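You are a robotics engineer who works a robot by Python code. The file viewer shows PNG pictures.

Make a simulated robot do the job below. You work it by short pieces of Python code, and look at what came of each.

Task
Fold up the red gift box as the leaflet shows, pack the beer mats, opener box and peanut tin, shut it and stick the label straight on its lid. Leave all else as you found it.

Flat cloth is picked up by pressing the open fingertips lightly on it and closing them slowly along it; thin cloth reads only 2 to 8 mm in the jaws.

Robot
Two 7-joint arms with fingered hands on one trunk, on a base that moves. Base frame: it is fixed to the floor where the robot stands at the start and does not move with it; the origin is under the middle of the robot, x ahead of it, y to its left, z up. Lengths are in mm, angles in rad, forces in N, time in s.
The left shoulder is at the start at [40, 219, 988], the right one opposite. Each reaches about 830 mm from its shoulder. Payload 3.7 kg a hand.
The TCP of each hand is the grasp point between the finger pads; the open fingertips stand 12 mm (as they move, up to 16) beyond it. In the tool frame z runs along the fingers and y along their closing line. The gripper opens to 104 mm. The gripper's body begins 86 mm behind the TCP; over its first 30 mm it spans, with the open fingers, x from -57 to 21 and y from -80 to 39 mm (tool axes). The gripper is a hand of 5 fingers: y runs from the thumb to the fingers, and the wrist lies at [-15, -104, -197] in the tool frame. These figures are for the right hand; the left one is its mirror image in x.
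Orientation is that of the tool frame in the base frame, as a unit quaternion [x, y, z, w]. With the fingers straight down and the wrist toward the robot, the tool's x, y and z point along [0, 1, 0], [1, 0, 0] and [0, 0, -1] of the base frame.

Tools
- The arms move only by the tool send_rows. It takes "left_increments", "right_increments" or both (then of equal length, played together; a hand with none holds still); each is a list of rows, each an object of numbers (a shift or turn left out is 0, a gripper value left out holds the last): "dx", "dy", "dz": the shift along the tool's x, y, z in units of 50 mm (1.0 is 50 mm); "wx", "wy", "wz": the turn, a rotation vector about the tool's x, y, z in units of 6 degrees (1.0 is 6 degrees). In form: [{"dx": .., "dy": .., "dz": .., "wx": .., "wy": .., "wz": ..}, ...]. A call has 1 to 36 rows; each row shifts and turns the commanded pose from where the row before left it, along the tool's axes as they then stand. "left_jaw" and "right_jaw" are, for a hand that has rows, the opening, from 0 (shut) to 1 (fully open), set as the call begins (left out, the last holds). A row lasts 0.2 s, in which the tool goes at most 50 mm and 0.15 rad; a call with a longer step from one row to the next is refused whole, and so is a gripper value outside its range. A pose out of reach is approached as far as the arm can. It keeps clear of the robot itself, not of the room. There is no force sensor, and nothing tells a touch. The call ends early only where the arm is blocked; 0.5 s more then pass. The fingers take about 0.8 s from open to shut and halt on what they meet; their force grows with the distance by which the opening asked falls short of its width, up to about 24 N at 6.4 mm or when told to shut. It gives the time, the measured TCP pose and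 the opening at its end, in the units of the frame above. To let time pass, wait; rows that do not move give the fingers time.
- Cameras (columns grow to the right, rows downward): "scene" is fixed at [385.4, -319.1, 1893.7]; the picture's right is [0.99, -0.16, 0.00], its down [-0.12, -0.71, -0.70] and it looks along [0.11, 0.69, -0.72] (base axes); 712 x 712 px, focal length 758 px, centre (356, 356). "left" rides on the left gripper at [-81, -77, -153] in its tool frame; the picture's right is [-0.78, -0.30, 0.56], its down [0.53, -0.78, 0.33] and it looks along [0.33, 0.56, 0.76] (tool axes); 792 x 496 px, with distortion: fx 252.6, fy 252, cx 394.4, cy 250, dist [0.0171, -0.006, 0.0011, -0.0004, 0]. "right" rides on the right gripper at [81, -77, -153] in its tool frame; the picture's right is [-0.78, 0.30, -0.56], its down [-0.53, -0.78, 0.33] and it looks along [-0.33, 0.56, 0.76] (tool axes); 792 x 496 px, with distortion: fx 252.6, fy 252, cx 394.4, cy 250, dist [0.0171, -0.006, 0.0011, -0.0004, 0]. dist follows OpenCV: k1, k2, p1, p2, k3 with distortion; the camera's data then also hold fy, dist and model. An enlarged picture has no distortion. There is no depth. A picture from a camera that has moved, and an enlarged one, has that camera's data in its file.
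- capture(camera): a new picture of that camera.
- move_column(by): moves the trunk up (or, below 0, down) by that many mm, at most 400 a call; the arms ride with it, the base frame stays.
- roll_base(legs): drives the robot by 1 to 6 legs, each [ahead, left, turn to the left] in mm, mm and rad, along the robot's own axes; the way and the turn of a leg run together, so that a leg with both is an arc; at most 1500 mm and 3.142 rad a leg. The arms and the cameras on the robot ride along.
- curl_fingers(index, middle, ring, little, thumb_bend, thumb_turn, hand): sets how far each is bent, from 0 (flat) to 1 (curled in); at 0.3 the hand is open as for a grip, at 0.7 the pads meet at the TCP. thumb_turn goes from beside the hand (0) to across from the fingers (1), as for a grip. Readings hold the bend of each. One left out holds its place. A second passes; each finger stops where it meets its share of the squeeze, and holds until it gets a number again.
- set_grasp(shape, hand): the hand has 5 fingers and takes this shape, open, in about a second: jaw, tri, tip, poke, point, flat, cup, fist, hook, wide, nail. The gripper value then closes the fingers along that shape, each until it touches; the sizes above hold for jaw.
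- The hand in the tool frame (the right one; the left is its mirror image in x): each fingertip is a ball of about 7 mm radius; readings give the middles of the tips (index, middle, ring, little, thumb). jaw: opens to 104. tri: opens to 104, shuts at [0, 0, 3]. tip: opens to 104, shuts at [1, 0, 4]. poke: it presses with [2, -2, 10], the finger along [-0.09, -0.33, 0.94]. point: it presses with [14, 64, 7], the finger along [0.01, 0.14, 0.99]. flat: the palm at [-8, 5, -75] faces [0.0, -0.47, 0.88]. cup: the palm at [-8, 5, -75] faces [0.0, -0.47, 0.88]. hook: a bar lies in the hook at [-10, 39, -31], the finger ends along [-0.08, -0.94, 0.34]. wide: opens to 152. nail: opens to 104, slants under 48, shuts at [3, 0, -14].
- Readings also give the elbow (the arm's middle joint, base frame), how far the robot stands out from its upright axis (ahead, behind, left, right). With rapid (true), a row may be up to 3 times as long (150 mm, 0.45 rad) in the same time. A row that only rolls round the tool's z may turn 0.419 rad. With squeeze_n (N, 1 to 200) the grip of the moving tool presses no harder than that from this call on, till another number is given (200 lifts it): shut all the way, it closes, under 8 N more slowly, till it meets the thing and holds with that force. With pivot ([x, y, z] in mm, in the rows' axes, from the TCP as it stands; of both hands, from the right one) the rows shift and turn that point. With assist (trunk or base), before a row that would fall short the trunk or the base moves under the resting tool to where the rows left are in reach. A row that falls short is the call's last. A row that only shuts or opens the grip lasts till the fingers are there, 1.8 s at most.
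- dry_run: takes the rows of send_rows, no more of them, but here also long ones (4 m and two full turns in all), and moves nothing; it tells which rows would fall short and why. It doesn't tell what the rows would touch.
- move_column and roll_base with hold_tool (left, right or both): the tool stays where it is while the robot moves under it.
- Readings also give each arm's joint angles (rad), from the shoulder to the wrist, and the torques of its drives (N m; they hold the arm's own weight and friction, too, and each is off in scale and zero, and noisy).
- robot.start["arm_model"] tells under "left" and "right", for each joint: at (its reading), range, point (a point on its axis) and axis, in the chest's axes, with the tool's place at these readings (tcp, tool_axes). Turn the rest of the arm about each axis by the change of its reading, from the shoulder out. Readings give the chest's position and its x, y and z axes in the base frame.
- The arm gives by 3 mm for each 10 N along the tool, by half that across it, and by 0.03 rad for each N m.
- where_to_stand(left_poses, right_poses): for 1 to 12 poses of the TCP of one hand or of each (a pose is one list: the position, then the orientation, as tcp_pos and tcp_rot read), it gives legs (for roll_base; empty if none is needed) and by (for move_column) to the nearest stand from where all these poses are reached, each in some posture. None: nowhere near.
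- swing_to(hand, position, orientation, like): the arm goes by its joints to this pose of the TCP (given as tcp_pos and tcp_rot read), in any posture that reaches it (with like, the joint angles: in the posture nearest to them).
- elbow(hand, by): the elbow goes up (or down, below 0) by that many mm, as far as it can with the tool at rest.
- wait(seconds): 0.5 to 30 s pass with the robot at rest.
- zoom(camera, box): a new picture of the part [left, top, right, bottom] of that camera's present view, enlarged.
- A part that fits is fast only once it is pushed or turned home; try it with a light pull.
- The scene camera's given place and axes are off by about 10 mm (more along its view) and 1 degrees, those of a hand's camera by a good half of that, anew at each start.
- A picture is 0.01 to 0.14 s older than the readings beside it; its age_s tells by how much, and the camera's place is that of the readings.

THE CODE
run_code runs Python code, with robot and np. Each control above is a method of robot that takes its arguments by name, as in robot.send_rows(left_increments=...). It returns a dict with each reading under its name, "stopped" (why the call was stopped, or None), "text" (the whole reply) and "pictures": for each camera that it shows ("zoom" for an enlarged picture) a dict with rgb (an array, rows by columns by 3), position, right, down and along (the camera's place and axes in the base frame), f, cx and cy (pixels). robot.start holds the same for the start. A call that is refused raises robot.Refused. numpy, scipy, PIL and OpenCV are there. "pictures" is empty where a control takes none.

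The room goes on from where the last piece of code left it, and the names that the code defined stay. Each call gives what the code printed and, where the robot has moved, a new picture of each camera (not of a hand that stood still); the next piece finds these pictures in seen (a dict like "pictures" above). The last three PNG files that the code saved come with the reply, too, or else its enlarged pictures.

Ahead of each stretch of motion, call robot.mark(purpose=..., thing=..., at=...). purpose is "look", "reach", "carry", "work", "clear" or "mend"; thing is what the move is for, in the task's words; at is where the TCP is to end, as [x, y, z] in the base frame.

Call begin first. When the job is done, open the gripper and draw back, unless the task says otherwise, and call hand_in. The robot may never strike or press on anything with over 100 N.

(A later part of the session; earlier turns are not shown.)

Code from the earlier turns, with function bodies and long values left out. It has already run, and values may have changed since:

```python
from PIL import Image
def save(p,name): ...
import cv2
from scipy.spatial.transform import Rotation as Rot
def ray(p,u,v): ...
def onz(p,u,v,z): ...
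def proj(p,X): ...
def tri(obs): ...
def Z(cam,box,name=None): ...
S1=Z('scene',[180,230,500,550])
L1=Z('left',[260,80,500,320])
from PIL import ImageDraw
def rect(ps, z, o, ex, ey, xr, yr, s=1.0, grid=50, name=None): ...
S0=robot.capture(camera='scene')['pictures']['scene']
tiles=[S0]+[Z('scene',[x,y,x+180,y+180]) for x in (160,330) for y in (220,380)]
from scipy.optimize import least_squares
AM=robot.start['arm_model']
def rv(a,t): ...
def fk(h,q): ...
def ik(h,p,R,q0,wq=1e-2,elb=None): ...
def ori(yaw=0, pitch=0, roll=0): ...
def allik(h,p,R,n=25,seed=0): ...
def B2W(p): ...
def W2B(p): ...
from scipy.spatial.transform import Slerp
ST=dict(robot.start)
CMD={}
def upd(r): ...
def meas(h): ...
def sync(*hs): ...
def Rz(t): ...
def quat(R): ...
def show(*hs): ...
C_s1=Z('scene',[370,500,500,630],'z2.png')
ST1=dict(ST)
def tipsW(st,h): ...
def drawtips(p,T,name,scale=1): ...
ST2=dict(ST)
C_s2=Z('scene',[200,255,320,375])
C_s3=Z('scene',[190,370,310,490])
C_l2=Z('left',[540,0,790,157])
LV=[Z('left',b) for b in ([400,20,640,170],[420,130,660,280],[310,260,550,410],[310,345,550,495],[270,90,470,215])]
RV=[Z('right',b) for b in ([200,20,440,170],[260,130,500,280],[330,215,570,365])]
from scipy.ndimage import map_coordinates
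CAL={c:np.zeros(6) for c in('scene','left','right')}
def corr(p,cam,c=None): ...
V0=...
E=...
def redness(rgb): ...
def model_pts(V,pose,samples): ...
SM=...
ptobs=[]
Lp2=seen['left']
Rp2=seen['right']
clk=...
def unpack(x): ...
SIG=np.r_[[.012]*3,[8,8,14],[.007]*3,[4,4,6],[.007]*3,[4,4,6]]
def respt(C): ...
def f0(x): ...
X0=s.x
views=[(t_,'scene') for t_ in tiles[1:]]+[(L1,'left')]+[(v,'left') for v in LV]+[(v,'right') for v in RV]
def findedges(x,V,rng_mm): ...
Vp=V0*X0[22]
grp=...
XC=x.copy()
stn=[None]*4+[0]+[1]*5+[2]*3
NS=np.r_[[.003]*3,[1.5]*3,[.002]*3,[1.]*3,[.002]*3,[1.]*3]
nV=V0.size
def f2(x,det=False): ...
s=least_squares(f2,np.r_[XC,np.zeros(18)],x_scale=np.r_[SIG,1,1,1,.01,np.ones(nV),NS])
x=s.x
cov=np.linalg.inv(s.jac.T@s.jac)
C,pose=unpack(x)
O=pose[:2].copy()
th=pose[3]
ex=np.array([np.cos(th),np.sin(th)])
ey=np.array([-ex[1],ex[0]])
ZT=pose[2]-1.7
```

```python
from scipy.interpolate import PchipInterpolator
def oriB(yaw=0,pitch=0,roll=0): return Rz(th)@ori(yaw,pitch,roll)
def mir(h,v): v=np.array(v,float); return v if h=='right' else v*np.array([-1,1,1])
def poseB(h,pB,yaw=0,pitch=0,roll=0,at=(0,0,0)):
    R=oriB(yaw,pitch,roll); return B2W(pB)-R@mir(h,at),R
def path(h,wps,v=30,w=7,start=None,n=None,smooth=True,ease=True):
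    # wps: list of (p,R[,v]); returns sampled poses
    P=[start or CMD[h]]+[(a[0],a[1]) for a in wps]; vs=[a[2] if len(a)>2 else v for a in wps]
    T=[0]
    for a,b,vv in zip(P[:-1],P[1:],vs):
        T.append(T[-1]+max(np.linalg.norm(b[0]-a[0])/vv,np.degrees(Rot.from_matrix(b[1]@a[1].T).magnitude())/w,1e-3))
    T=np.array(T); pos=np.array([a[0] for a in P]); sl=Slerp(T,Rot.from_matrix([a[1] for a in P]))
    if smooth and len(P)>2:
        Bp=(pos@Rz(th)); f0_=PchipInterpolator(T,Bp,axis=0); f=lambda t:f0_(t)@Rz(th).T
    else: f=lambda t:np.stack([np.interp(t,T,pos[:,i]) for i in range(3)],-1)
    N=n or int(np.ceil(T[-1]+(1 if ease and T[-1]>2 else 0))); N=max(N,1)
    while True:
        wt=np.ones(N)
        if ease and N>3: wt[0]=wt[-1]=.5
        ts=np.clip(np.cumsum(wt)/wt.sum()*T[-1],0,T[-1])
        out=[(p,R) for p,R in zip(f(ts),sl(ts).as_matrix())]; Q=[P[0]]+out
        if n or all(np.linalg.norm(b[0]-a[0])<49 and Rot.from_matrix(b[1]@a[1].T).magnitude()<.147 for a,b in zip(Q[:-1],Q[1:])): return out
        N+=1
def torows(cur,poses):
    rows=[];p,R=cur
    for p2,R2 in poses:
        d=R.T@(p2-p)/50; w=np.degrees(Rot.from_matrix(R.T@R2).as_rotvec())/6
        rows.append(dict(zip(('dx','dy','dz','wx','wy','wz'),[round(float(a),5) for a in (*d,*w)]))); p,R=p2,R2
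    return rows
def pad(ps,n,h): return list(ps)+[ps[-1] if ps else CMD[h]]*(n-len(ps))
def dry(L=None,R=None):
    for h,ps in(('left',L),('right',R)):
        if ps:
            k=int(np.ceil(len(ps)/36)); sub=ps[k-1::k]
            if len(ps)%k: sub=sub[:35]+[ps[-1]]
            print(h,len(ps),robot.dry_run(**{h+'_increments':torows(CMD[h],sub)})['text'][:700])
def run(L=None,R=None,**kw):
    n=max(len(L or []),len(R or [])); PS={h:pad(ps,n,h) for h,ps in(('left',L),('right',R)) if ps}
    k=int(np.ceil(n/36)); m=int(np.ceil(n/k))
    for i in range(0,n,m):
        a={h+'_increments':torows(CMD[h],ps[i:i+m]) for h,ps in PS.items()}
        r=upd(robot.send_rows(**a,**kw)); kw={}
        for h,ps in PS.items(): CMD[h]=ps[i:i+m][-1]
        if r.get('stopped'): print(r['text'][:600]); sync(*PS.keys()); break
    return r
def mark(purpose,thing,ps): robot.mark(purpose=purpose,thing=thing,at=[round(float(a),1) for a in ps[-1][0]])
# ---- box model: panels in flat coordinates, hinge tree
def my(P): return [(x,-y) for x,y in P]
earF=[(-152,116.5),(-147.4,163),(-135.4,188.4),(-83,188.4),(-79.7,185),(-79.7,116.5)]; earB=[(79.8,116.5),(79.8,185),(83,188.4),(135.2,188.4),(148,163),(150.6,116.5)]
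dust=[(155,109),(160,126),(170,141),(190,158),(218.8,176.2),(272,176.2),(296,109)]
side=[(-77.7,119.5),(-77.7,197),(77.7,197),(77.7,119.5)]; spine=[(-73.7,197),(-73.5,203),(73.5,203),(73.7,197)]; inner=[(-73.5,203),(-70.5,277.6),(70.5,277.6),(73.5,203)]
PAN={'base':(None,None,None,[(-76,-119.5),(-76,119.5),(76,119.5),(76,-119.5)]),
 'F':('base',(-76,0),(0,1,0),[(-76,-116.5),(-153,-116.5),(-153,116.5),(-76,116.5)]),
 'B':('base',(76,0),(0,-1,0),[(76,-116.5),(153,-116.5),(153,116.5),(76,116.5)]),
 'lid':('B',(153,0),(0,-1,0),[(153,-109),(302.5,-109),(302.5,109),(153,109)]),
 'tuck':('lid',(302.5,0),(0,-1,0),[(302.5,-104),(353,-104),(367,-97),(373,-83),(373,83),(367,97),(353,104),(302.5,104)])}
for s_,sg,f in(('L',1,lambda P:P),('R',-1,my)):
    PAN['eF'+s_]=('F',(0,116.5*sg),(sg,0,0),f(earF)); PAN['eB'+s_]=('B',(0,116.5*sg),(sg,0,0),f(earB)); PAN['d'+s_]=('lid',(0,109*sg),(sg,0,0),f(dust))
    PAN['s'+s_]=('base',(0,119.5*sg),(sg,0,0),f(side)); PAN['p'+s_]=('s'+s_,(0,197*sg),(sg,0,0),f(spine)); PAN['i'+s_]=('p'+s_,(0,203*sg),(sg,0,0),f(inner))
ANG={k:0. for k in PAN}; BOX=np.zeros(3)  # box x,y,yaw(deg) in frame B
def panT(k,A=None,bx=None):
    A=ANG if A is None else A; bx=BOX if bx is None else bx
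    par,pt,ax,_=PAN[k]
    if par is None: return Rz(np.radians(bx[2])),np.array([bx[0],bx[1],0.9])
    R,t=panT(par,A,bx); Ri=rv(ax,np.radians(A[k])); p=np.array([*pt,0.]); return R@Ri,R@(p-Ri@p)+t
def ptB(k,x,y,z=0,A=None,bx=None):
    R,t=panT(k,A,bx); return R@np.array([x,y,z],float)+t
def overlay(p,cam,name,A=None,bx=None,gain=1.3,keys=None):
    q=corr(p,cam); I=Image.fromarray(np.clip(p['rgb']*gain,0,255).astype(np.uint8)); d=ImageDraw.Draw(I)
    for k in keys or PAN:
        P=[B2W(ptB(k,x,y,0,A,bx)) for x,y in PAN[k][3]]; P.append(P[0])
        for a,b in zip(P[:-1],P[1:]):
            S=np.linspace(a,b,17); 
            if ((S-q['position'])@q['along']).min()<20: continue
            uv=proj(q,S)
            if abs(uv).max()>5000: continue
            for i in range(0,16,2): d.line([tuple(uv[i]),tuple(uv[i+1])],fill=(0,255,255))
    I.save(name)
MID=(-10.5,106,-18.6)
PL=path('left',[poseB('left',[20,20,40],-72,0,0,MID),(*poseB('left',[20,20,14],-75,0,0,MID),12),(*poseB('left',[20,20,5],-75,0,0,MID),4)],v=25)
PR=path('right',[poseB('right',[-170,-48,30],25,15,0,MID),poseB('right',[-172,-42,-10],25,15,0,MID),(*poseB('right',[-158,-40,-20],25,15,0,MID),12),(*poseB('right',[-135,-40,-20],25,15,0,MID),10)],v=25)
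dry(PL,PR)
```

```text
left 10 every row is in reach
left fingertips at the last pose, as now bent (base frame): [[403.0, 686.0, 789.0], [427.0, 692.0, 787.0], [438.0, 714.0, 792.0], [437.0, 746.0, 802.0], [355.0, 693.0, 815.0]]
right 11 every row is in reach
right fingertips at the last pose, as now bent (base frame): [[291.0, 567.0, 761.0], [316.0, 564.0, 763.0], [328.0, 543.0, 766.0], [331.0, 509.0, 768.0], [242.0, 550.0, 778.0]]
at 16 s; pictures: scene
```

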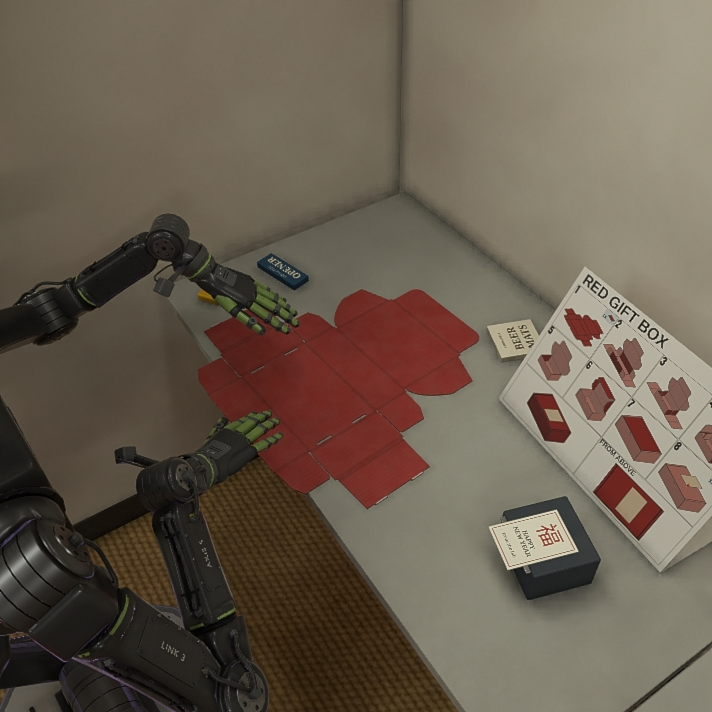

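```python
mark('reach','red gift box',PR)
r=run(PL,PR); show()
overlay(Z('scene',[190,320,390,520]),'scene','z1.png')
```

```text
left tcpB [-16.7 118.9 -13.9] err [ 0.9 -0.8 -0.3] rot err [-0.3  0.  -0. ] w 0.0 bend [0.01, 0.0, 0.0, 0.0, 0.7, 0.0]
   q [0.84, 0.476, -0.578, 1.108, 1.302, -1.4, -1.079] elbowB [-316.2  279.1  156.5] tq [13.9, 3.05, 4.71, 4.39, 0.65, 0.18, 0.05]
   tipsB [[-4.1, 25.4, 7.4], [21.6, 18.7, 6.7], [40.6, 33.0, 10.7], [56.5, 59.1, 23.6], [-42.4, 54.6, 33.6]]
right tcpB [-229.9  -72.6  -63.9] err [-2.  -0.9  1.5] rot err [0.2 0.2 0.1] w 0.0 bend [0.01, 0.0, 0.0, 0.02, 0.7, 0.0]
   q [0.199, 0.456, -1.08, 2.135, -0.236, -1.134, 0.826] elbowB [-477.7 -414.9   49.2] tq [6.84, 0.04, 2.49, 6.92, -0.63, 0.87, -0.17]
   tipsB [[-156.9, -26.3, -20.2], [-136.5, -41.3, -18.6], [-135.1, -65.0, -15.7], [-150.5, -96.8, -13.5], [-209.0, -18.2, -4.3]]
t 19.5 base [-61.9, 320.1, 0.491] chest [-58.1, 323.6, 1117.2]
at 20 s; pictures: scene, right, left, z1.png
```

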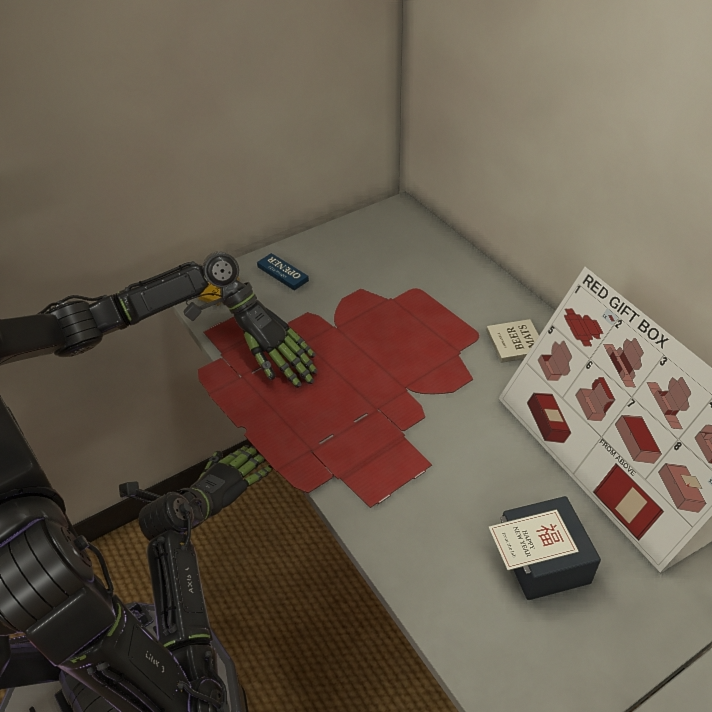

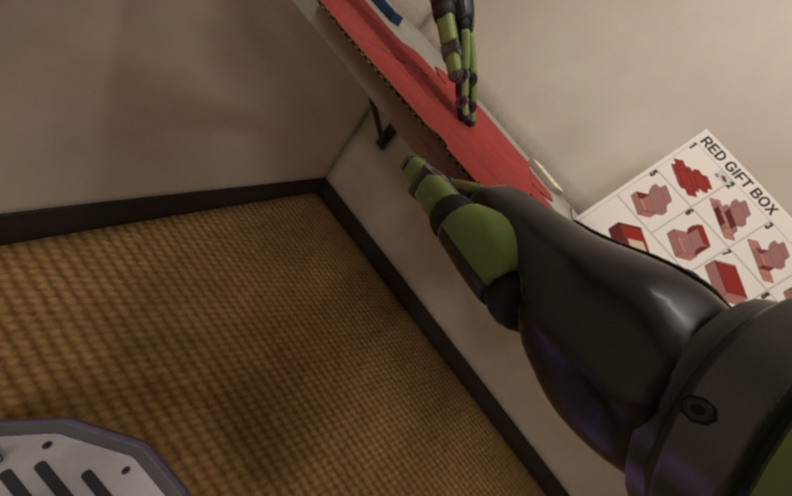

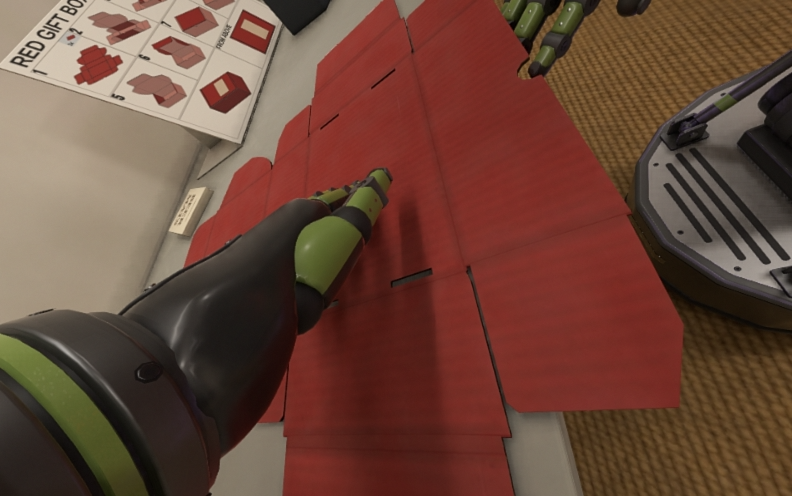

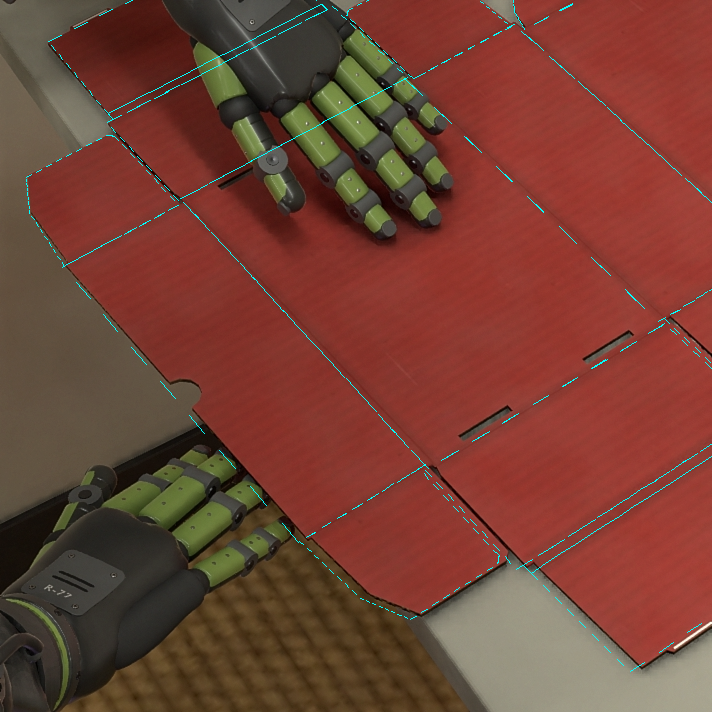

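```python
BOX=np.array([1.,0,0.8])
PL=path('left',[poseB('left',[20,20,1],-75,0,0,MID)],n=2)
def onF(a,r,y,off=8.5):
    A=dict(ANG);A['F']=a; return ptB('F',-76-r,y,-off,A)
w=[poseB('right',onF(a,59,-40),25,15,0,MID) for a in(0,15,30,45,60,75,90,100,112)]
PR=[CMD['right']]*2+path('right',w,v=9)
mark('work','red gift box',PR)
r=run(PL,PR); show()
ANG['F']=112
overlay(Z('scene',[190,300,390,500]),'scene','z1.png'); overlay(robot.capture(camera='left')['pictures']['left'],'left','z2.png')
```

```text
left tcpB [-15.5 118.7 -12.7] err [ 2.1 -1.   4.9] rot err [-1.3 -0.6  0.7] w 96.0 bend [0.04, 0.02, 0.0, 0.0, 0.7, 0.0]
   q [0.834, 0.475, -0.565, 1.105, 1.311, -1.384, -1.082] elbowB [-318.2  279.4  155.1] tq [10.94, 3.02, 1.92, 2.9, -0.4, -1.34, -0.05]
   tipsB [[-3.2, 26.8, 10.0], [19.4, 22.4, 5.9], [42.6, 33.9, 14.1], [58.0, 60.4, 26.7], [-41.0, 55.0, 35.6]]
right tcpB [-158.4  -72.3   14.5] err [-5.3  0.3  1.1] rot err [0.3 0.1 0.3] w 0.0 bend [0.01, 0.0, 0.0, 0.01, 0.7, 0.0]
   q [0.454, 0.396, -0.96, 2.131, 0.072, -1.292, 0.702] elbowB [-404.3 -402.1   69.7] tq [12.03, -0.55, 5.47, 5.89, -1.21, 1.25, -0.08]
   tipsB [[-87.0, -26.6, 58.9], [-64.4, -40.3, 64.6], [-63.9, -64.6, 66.9], [-78.2, -95.7, 65.8], [-137.8, -18.0, 74.2]]
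t 23.6 base [-61.9, 320.1, 0.491] chest [-58.1, 323.5, 1116.9]
at 24 s; pictures: scene, right, left, z1.png, z2.png
```

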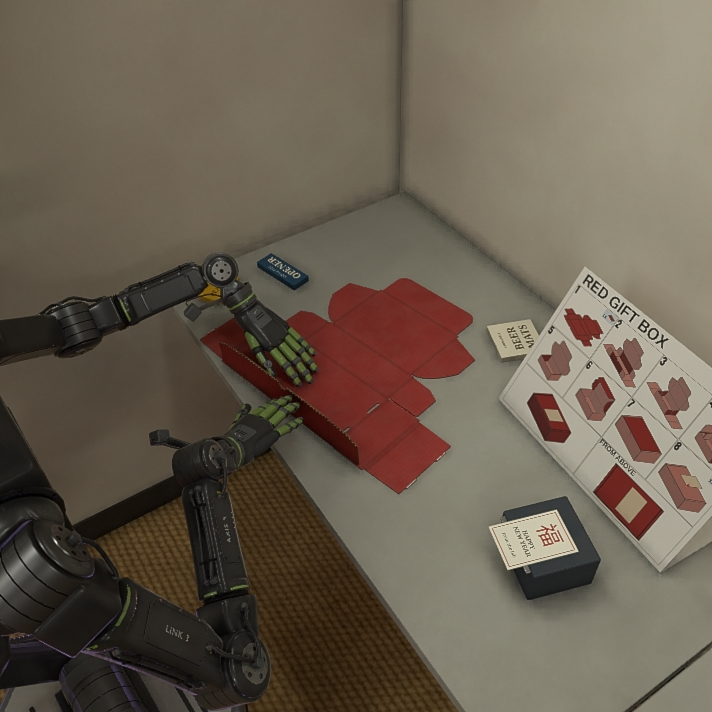

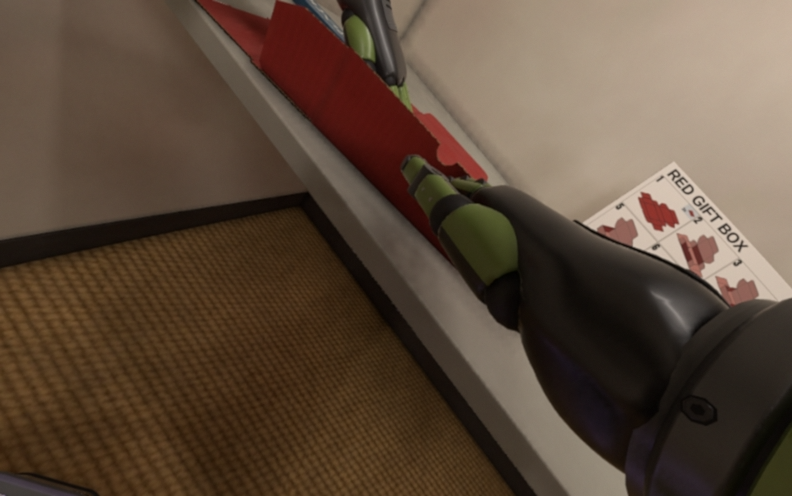

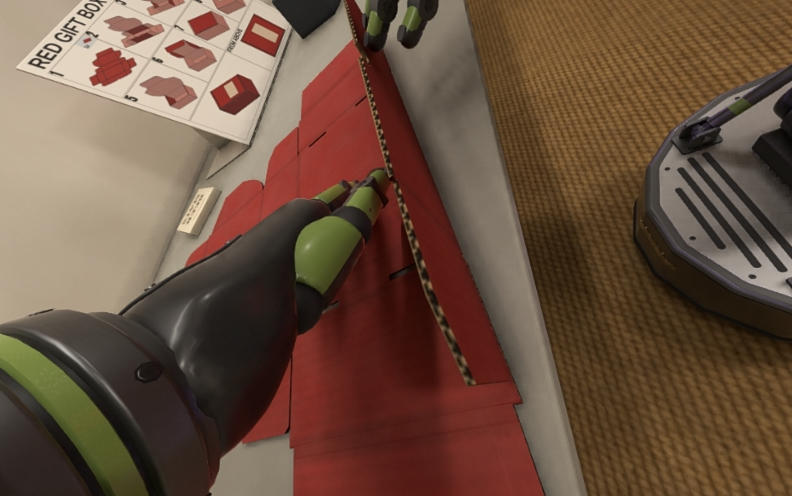

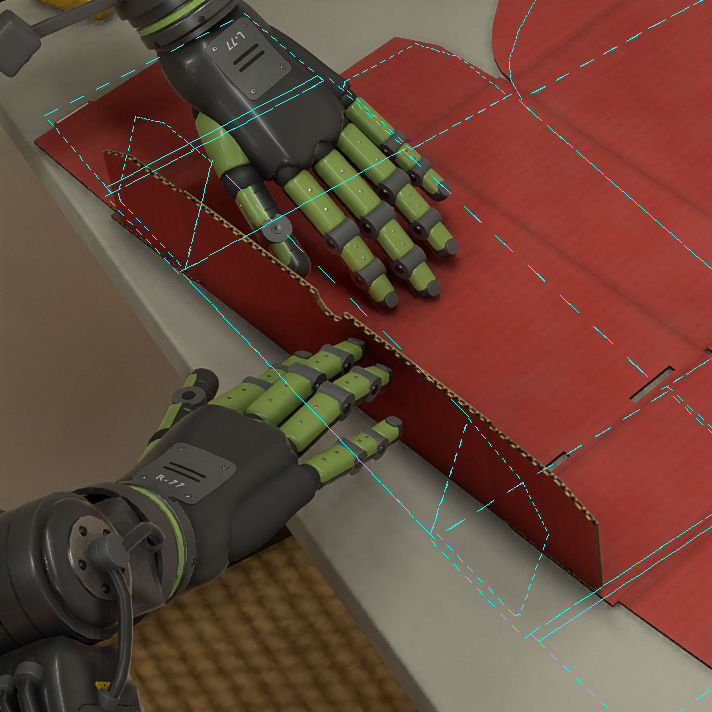

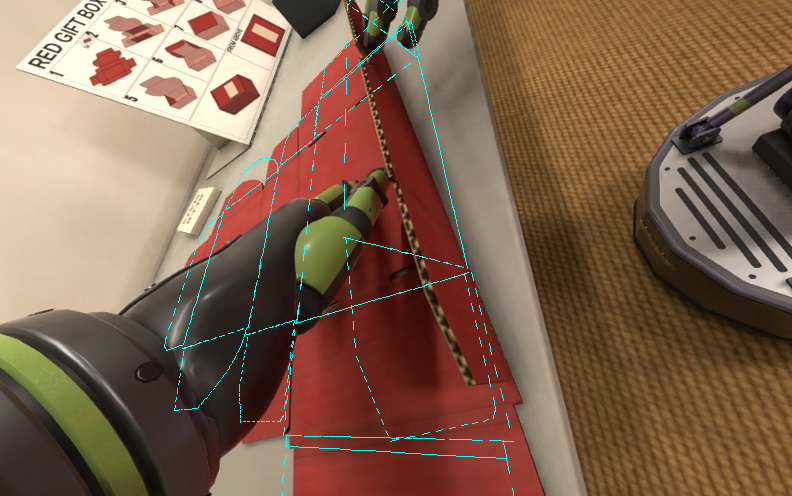

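```python
def fitbox(obs,free=(),freebox=True,apply=True,prior=None):
    # obs: (pic,cam,panel,(x,y[,z]),(u,v))
    free=list(free)
    def get(x):
        A=dict(ANG);A.update(zip(free,x[3:])); return A,(x[:3] if freebox else BOX)
    x0=np.r_[BOX,[ANG[k] for k in free]]
    def f(x):
        A,bx=get(x);r=[]
        for p,cam,k,xy,uv in obs:
            q=corr(p,cam);X=B2W(ptB(k,xy[0],xy[1],xy[2] if len(xy)>2 else .9,A,bx)); r+=list((proj(q,X)[0]-uv)/p['f']*((X-q['position'])@q['along']))
        return np.r_[r,(x-x0)*(0.003 if prior is None else prior)]
    s=least_squares(f,x0);A,bx=get(s.x)
    print('box',bx,{k:round(A[k],1) for k in free},'res',s.fun[:2*len(obs)].round(1))
    if apply: ANG.update(A); BOX[:]=bx
sc=seen['scene']
Sa=Z('scene',[190,300,390,500]); Sb=Z('scene',[300,270,500,470],'z1.png'); Sc=Z('scene',[320,380,460,520],'z2.png')
TQ=[(robot.start,),(ST1,),(ST2,)]
def jac(h,q):
    m=AM[h];R=np.eye(3);t=np.zeros(3);P=[];A=[];Rs=[]
    for i in range(7):
        p=np.array(m['point'][i]);P.append(R@p+t);A.append(R@np.array(m['axis'][i]))
        Ri=rv(m['axis'][i],q[i]-m['at'][i]);t=R@(p-Ri@p)+t;R=R@Ri
    return np.array(P),np.array(A),R@np.array(m['tcp'])+t,R@np.array(m['tool_axes']).T
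def gravreg(h,q):
    P,A,tcp,R=jac(h,q); g=np.array([0,0,9.81]); M=np.zeros((7,5))
    pts=[(P[3],3),(P[5],5),(P[5]+R@mir(h,[0,60,80]),7),(P[5]+R@mir(h,[80,0,0]),7),(P[5]+R@mir(h,[0,80,-60]),7)]
    for j,(X,n) in enumerate(pts):
        for i in range(n): M[i,j]=A[i]@np.cross((X-P[i])/1000,g)
    return M
GD=[(h,st[h+'_joint angles'],st[h+'_joint torques']) for st in(robot.start,ST1,ST2) for h in('left','right')]+[('right',[0.199,0.456,-1.08,2.135,-0.236,-1.134,0.826],[6.84,0.04,2.49,6.92,-0.63,0.87,-0.17])]
def fitgrav():
    global GM
    M=np.vstack([gravreg(h,q) for h,q,t in GD]);y=np.concatenate([t for h,q,t in GD]); GM=np.linalg.lstsq(M,y,rcond=None)[0]
    with np.printoptions(precision=2): print('mass',GM,'rms',(M@GM-y).reshape(-1,7).std(0))
fitgrav()
def force(h,at=None,st=None):
    st=st or ST; q=st[h+'_joint angles'];P,A,tcp,R=jac(h,q); X=tcp+R@(np.array(st[h+'_fingertips'][1]) if at is None else mir(h,at))
    J=np.array([np.cross(A[i],(X-P[i])/1000) for i in range(7)]); d=np.array(st[h+'_joint torques'])-gravreg(h,q)@GM
    W=1/np.array([.8,.8,.6,.6,.25,.2,.1]); F=np.linalg.lstsq(J*W[:,None],d*W,rcond=None)[0]
    F=Rz(-th)@np.array(st['chest axes']).T@F
    print(h,'pushes with (B)',F,'resid',(d-J@np.linalg.lstsq(J*W[:,None],d*W,rcond=None)[0]).round(1)); return F
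force('left');force('right');
```

```text
mass [ 2.75  0.04  2.25  0.06 -0.36] rms [0.68 0.33 0.43 0.31 0.16 0.14 0.13]
left pushes with (B) [-3.7  0.7 -7.4] resid [-0.  -0.6  0.5  0.3 -0.1 -0.2  0.2]
right pushes with (B) [ 1.  -0.3  1.5] resid [ 0.9  0.1  0.5  0.1  0.1 -0.2 -0.2]
at 24 s; pictures: z1.png, z2.png
```

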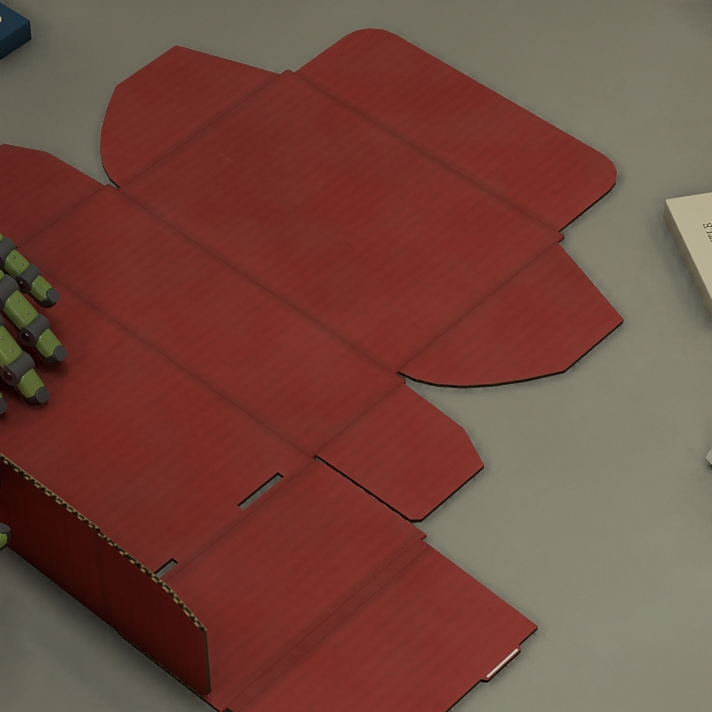

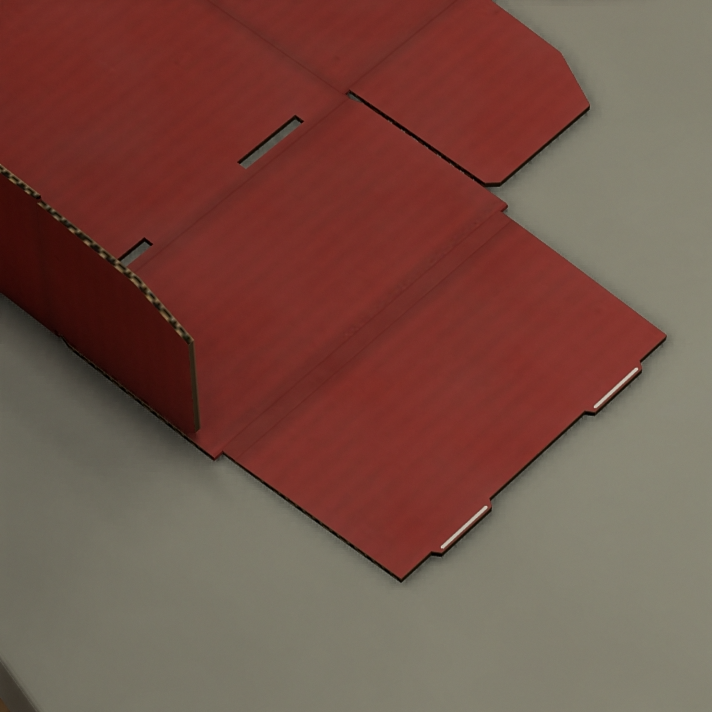

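```python
ANG['F']=90
fitbox([(Sc,'scene','iR',(70.5,-277.6),(666,336)),(Sc,'scene','iR',(-70.5,-277.6),(401,577)),(Sb,'scene','dL',(272,176.2),(177,46)),(Sb,'scene','dR',(272,-176.2),(623,321)),
 (Sa,'scene','iL',(-70.5,277.6),(35,142)),(Sc,'scene','eFR',(-135.4,-188.4,0),(192,341)),(Sa,'scene','eFL',(-135.4,188.4,0),(107,151))],free=['F','eFL','eFR'],prior=np.array([0,0,0,0,.1,.1]))
overlay(Sa,'scene','z1.png'); overlay(robot.capture(camera='left')['pictures']['left'],'left','z2.png')
Z('left',[330,0,490,100],'z3.png');
```

```text
box [20.3 -4.1  8.3] {'F': np.float64(88.5), 'eFL': np.float64(-0.0), 'eFR': np.float64(-0.4)} res [ 0.2  0.1  0.2  0.9 -0.1 -0.3  0.5 -0.3 -0.4 -0.3  0.2  0.3 -0.6 -0.8]
at 24 s; pictures: z1.png, z2.png, z3.png
```

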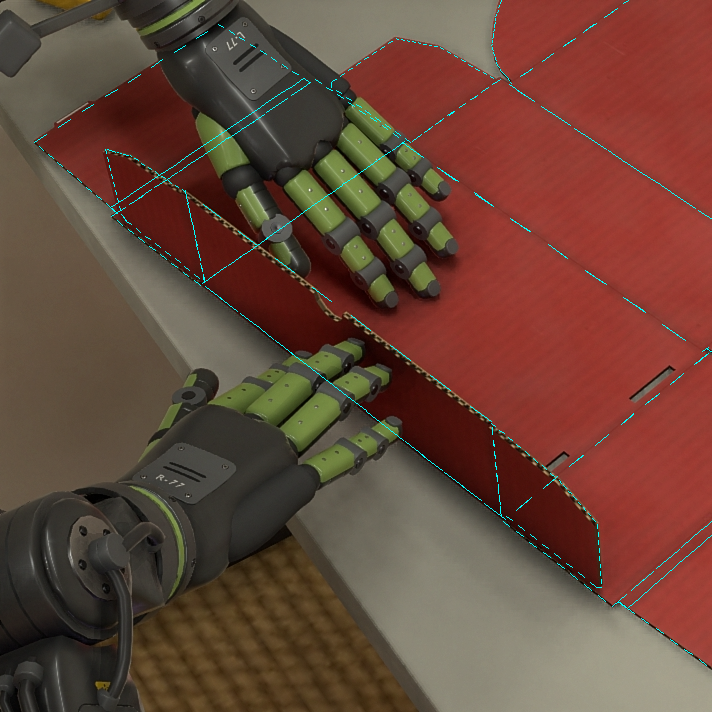

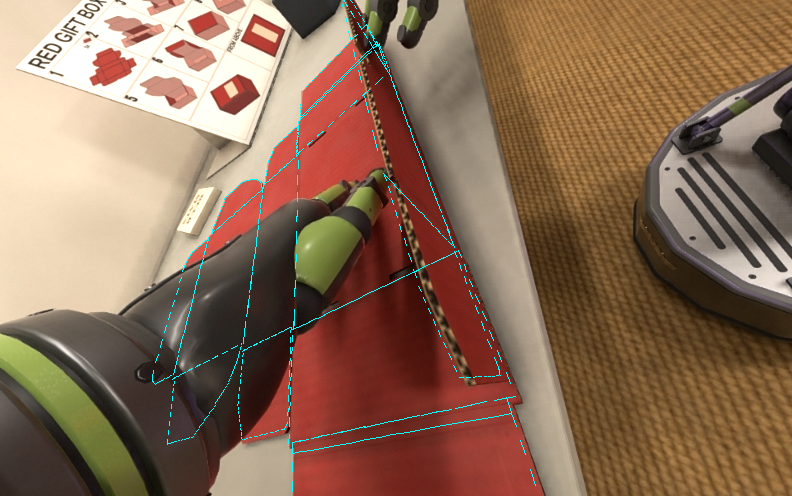

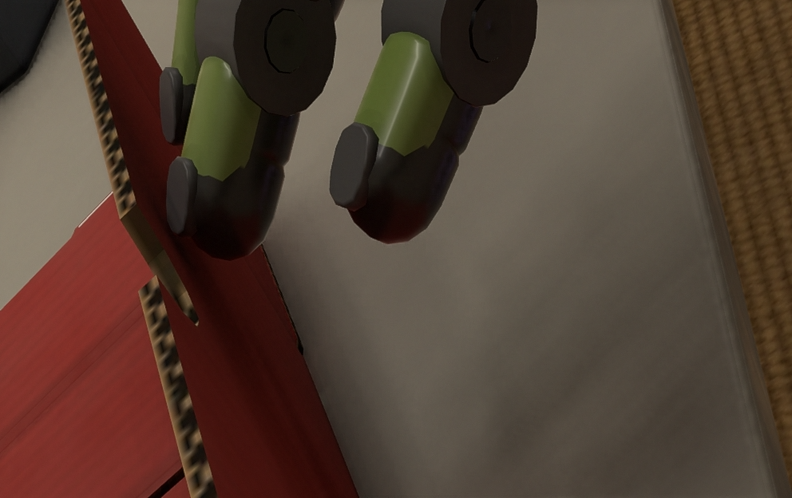

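```python
prev=dict(ST)
PR=path('right',[poseB('right',onF(a,56,-5),25,15,0,MID) for a in(70,45)],v=12)
mark('clear','red gift box',PR)
run(None,PR); show(); force('left');force('right')
Sa=Z('scene',[190,300,390,500]); overlay(Sa,'scene','z1.png')
```

```text
left tcpB [-15.7 119.1 -15.2] err [ 1.9 -0.5  2.4] rot err [-1.  -0.2  0.3] w 0.0 bend [0.0, 0.01, 0.0, 0.0, 0.7, 0.0]
   q [0.834, 0.475, -0.569, 1.103, 1.309, -1.389, -1.087] elbowB [-318.2  279.4  155.1] tq [12.76, 1.82, 3.04, 3.2, 0.13, -0.31, 0.01]
   tipsB [[-1.7, 23.5, 10.9], [21.2, 20.4, 5.7], [41.9, 33.7, 10.6], [57.7, 60.1, 23.3], [-41.3, 55.3, 32.9]]
right tcpB [-193.8  -58.3  -10.6] err [-1.6 -0.1  0.3] rot err [ 0.3 -0.   0.1] w 0.0 bend [0.01, 0.0, 0.0, 0.0, 0.7, 0.0]
   q [0.351, 0.377, -1.031, 2.162, -0.079, -1.288, 0.747] elbowB [-429.7 -393.    57.3] tq [9.7, -0.19, 3.65, 6.18, -0.51, 0.72, -0.13]
   tipsB [[-122.3, -12.9, 34.0], [-101.2, -28.3, 36.5], [-100.2, -50.1, 38.2], [-112.9, -81.6, 45.1], [-173.2, -4.0, 49.2]]
t 25.3 base [-61.9, 320.1, 0.491] chest [-58.4, 323.7, 1116.9]
left pushes with (B) [-0.7 -1.4 -5.6] resid [-0.1 -0.6  0.6 -0.2 -0.1 -0.1  0.1]
right pushes with (B) [-1.6 -0.9 -0.3] resid [ 1.6  0.5  0.5  0.3  0.3 -0.2 -0.2]
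at 25 s; pictures: scene, right, left, z1.png
```

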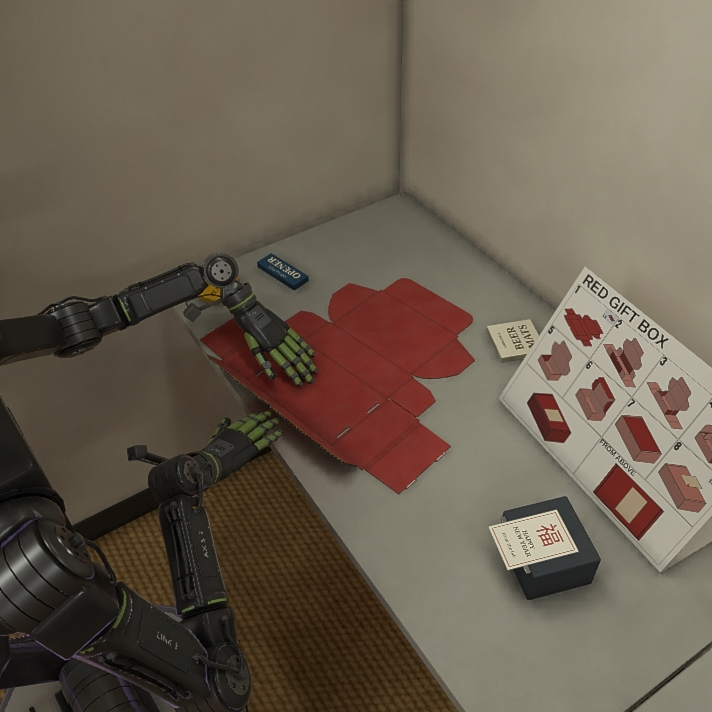

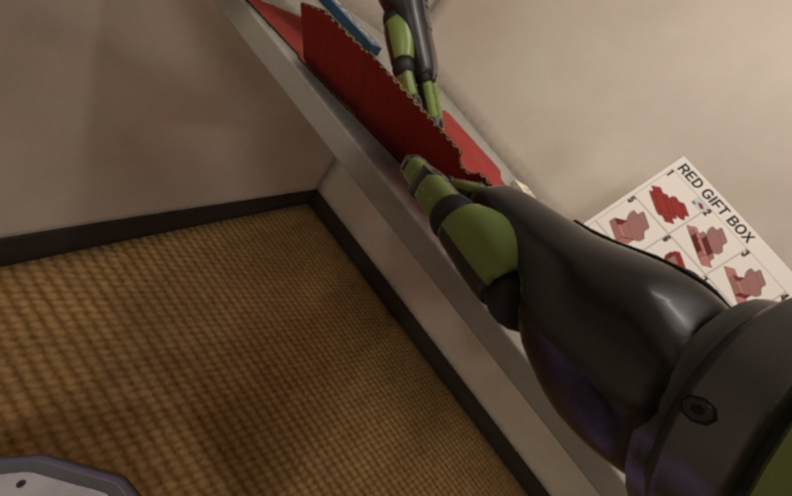

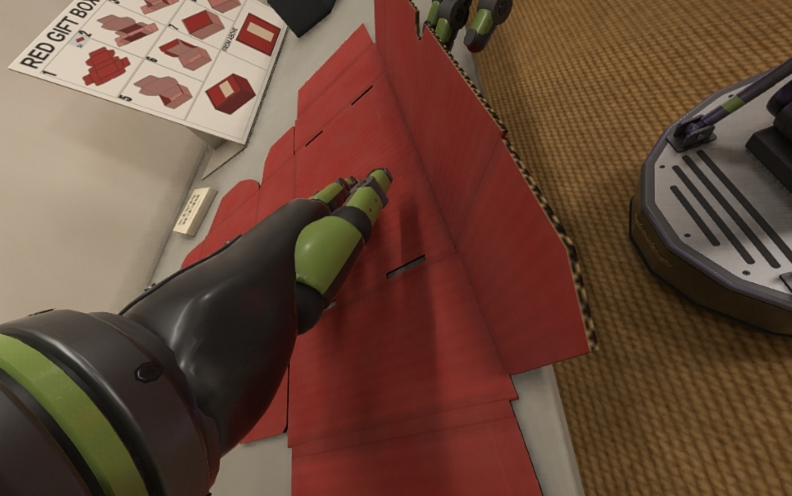

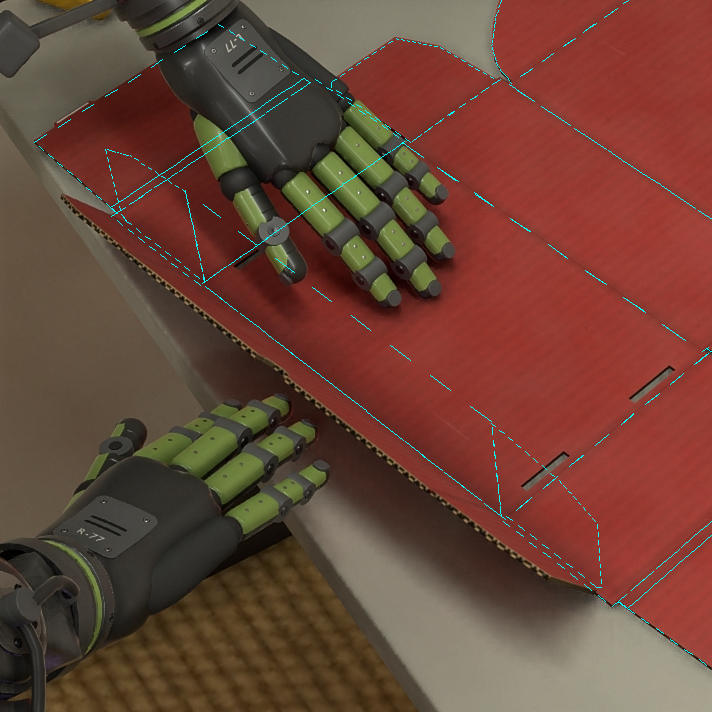

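```python
ANG['F']=55
fitbox([(Sa,'scene','eFL',(-135.4,188.4,0),(63,197)),(Sa,'scene','eFR',(-135.4,-188.4,0),(548,577))],free=['F'],freebox=False)
overlay(robot.capture(camera='left')['pictures']['left'],'left','z1.png')
Z('left',[380,0,540,100],'z2.png');
```

```text
box [20.3 -4.1  8.3] {'F': np.float64(54.1)} res [-0.8 -0.9  1.   1. ]
at 25 s; pictures: z1.png, z2.png
```

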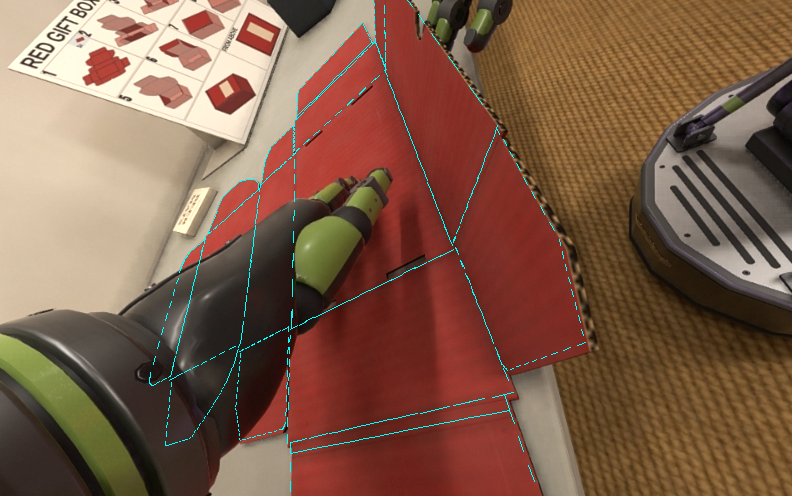

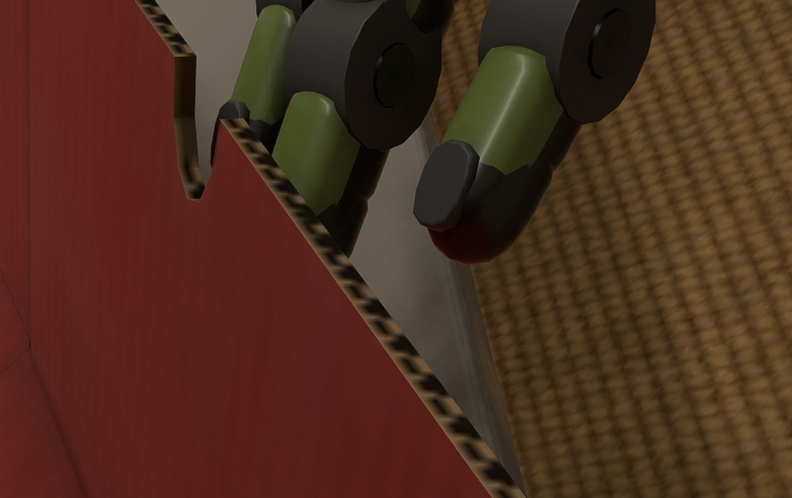

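```python
def triB(obs): 
    X,e=tri([(corr(p,c),u,v) for p,c,u,v in obs]); return W2B(X),np.round(e,1)
def onB(p,c,u,v,z=0): return W2B(onz(corr(p,c),u,v,ZT+z))
print('leaflet TL',triB([(S0,'scene',585,267),(Rp2,'right',619,163),(seen['left'],'left',9,67)]))
print('leaflet BL',onB(S0,'scene',499,399),'BR',onB(S0,'scene',660,572))
It=Z('scene',[190,235,320,365],'z1.png'); Ib=Z('scene',[470,300,560,390],'z2.png'); Id=Z('scene',[480,480,610,610],'z3.png')
for uv in[(161,289),(470,712),(370,578),(400,193)]: print('table',onB(S0,'scene',*uv))
print('skirt',[W2B(onz(corr(S0,'scene'),*uv,0)) for uv in[(110,533),(250,462)]])
```

```text
leaflet TL (array([ 421. , -265.7,  263.5]), array([1.5, 1.1, 0.6]))
leaflet BL [ 279.3 -241.4    0. ] BR [ 218.8 -654.5    0. ]
table [-75.7 459.9   0. ]
table [-161.9 -624.2    0. ]
table [-145.3 -380.2    0. ]
table [581.1 412.4   0. ]
skirt [array([-385.1,  516.7, -782.1]), array([  60.7,  479.7, -782.1])]
at 25 s; pictures: z1.png, z2.png, z3.png
```

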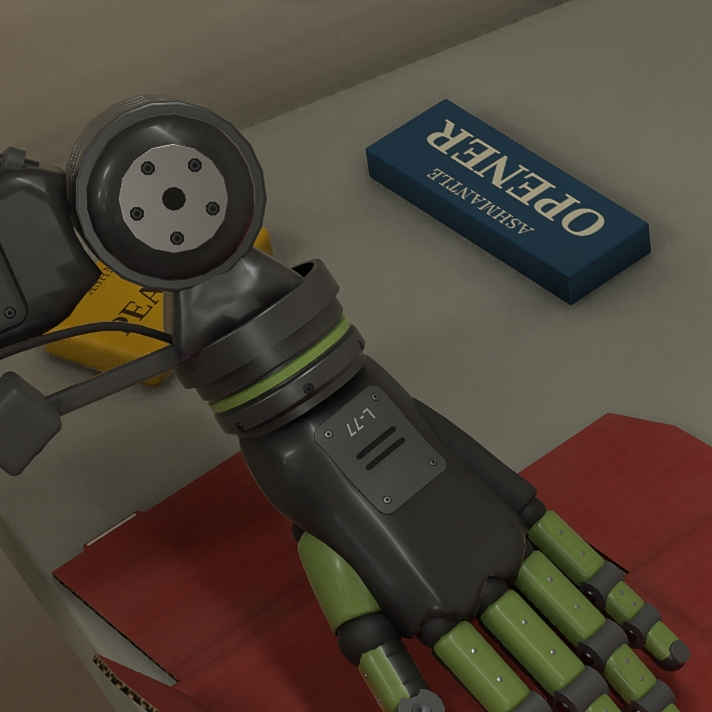

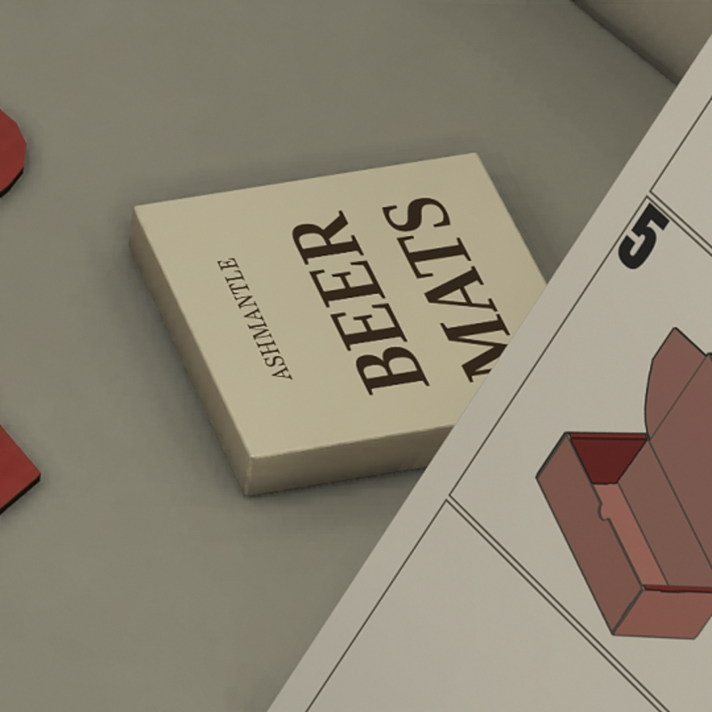

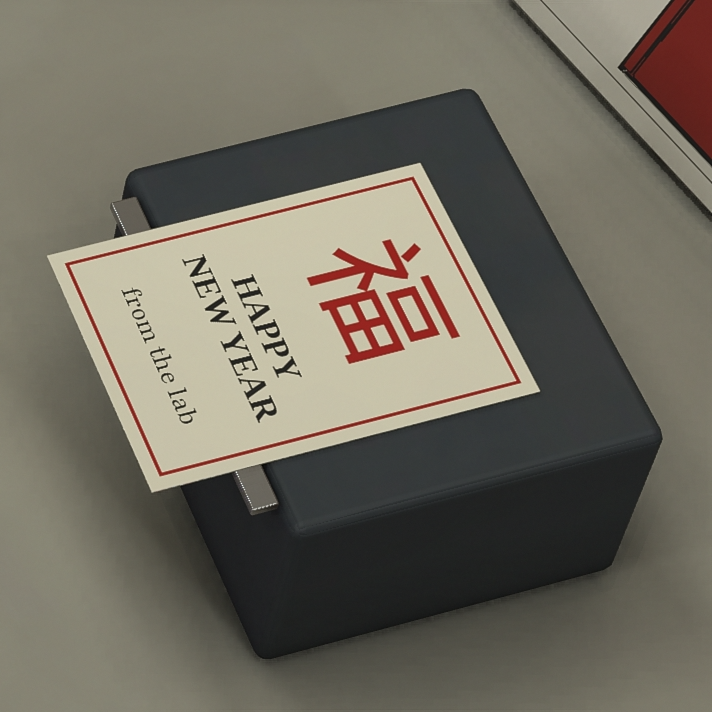

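```python
def height(p,c,top,bot):
    b=onB(p,c,*bot); o,d=ray(corr(p,c),*top); bw=B2W(b); t=((bw-o)[:2]@d[:2])/(d[:2]@d[:2]); X=o+t*d; return X[2]-ZT,np.linalg.norm((X-bw)[:2])
print('opener',height(It,'scene',(569,277),(572,305)),height(It,'scene',(365,148),(369,177)))
print([onB(It,'scene',*uv,20).round(1).tolist() for uv in[(365,148),(446,99),(650,222),(569,277)]])
print('mats',height(Ib,'scene',(252,457),(246,496)))
print([onB(Ib,'scene',*uv,18).round(1).tolist() for uv in[(134,207),(477,153),(252,457)]])
print('peanuts',height(S1,'scene',(82,156),(84,168)),[onB(S1,'scene',*uv,19).round(1).tolist() for uv in[(38,143),(87,90),(133,102),(83,157)]])
print('disp',height(Id,'scene',(290,537),(263,660)),height(Id,'scene',(663,440),(610,570)))
Rl=None
print([onB(Id,'scene',*uv,80).round(1).tolist() for uv in[(125,172),(475,87),(663,440),(290,537)]])
RP0=robot.start['pictures']['right']
for a,b in[((47,256),(228,109)),((421,163),(269,68)),((540,391),(318,102)),((152,492),(287,146))]: print('label',triB([(Id,'scene',*a),(RP0,'right',*b)]))
```

```text
opener (np.float64(14.82737258595398), np.float64(0.05254990381454529)) (np.float64(15.437922091623022), np.float64(0.0747562575641526))
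[[131.1, 383.2, 20.0], [175.4, 389.5, 20.0], [195.6, 269.2, 20.0], [150.5, 261.5, 20.0]]
mats (np.float64(14.099176681204199), np.float64(0.14221788750067532))
[[389.2, -94.5, 18.0], [473.6, -136.0, 18.0], [348.0, -178.1, 18.0]]
peanuts (np.float64(15.546374672668435), np.float64(0.3900175201362195)) [[-29.7, 371.6, 19.0], [49.6, 412.3, 19.0], [75.9, 366.5, 19.0], [-5.8, 325.7, 19.0]]
disp (np.float64(68.47169529452776), np.float64(2.5436809078422877)) (np.float64(72.67014102064786), np.float64(0.29802507196289996))
[[61.3, -453.7, 80.0], [160.7, -495.9, 80.0], [114.1, -603.0, 80.0], [14.6, -560.6, 80.0]]
label (array([  24.9, -459.7,   77.4]), array([1.3, 1.3]))
label (array([ 132.6, -502.3,   73.3]), array([1., 1.]))
label (array([  99.9, -572.9,   78.6]), array([0.7, 0.7]))
label (array([  -4.4, -528.7,   77.8]), array([0.8, 0.8]))
at 25 s; pictures: none, as the robot has not moved
```

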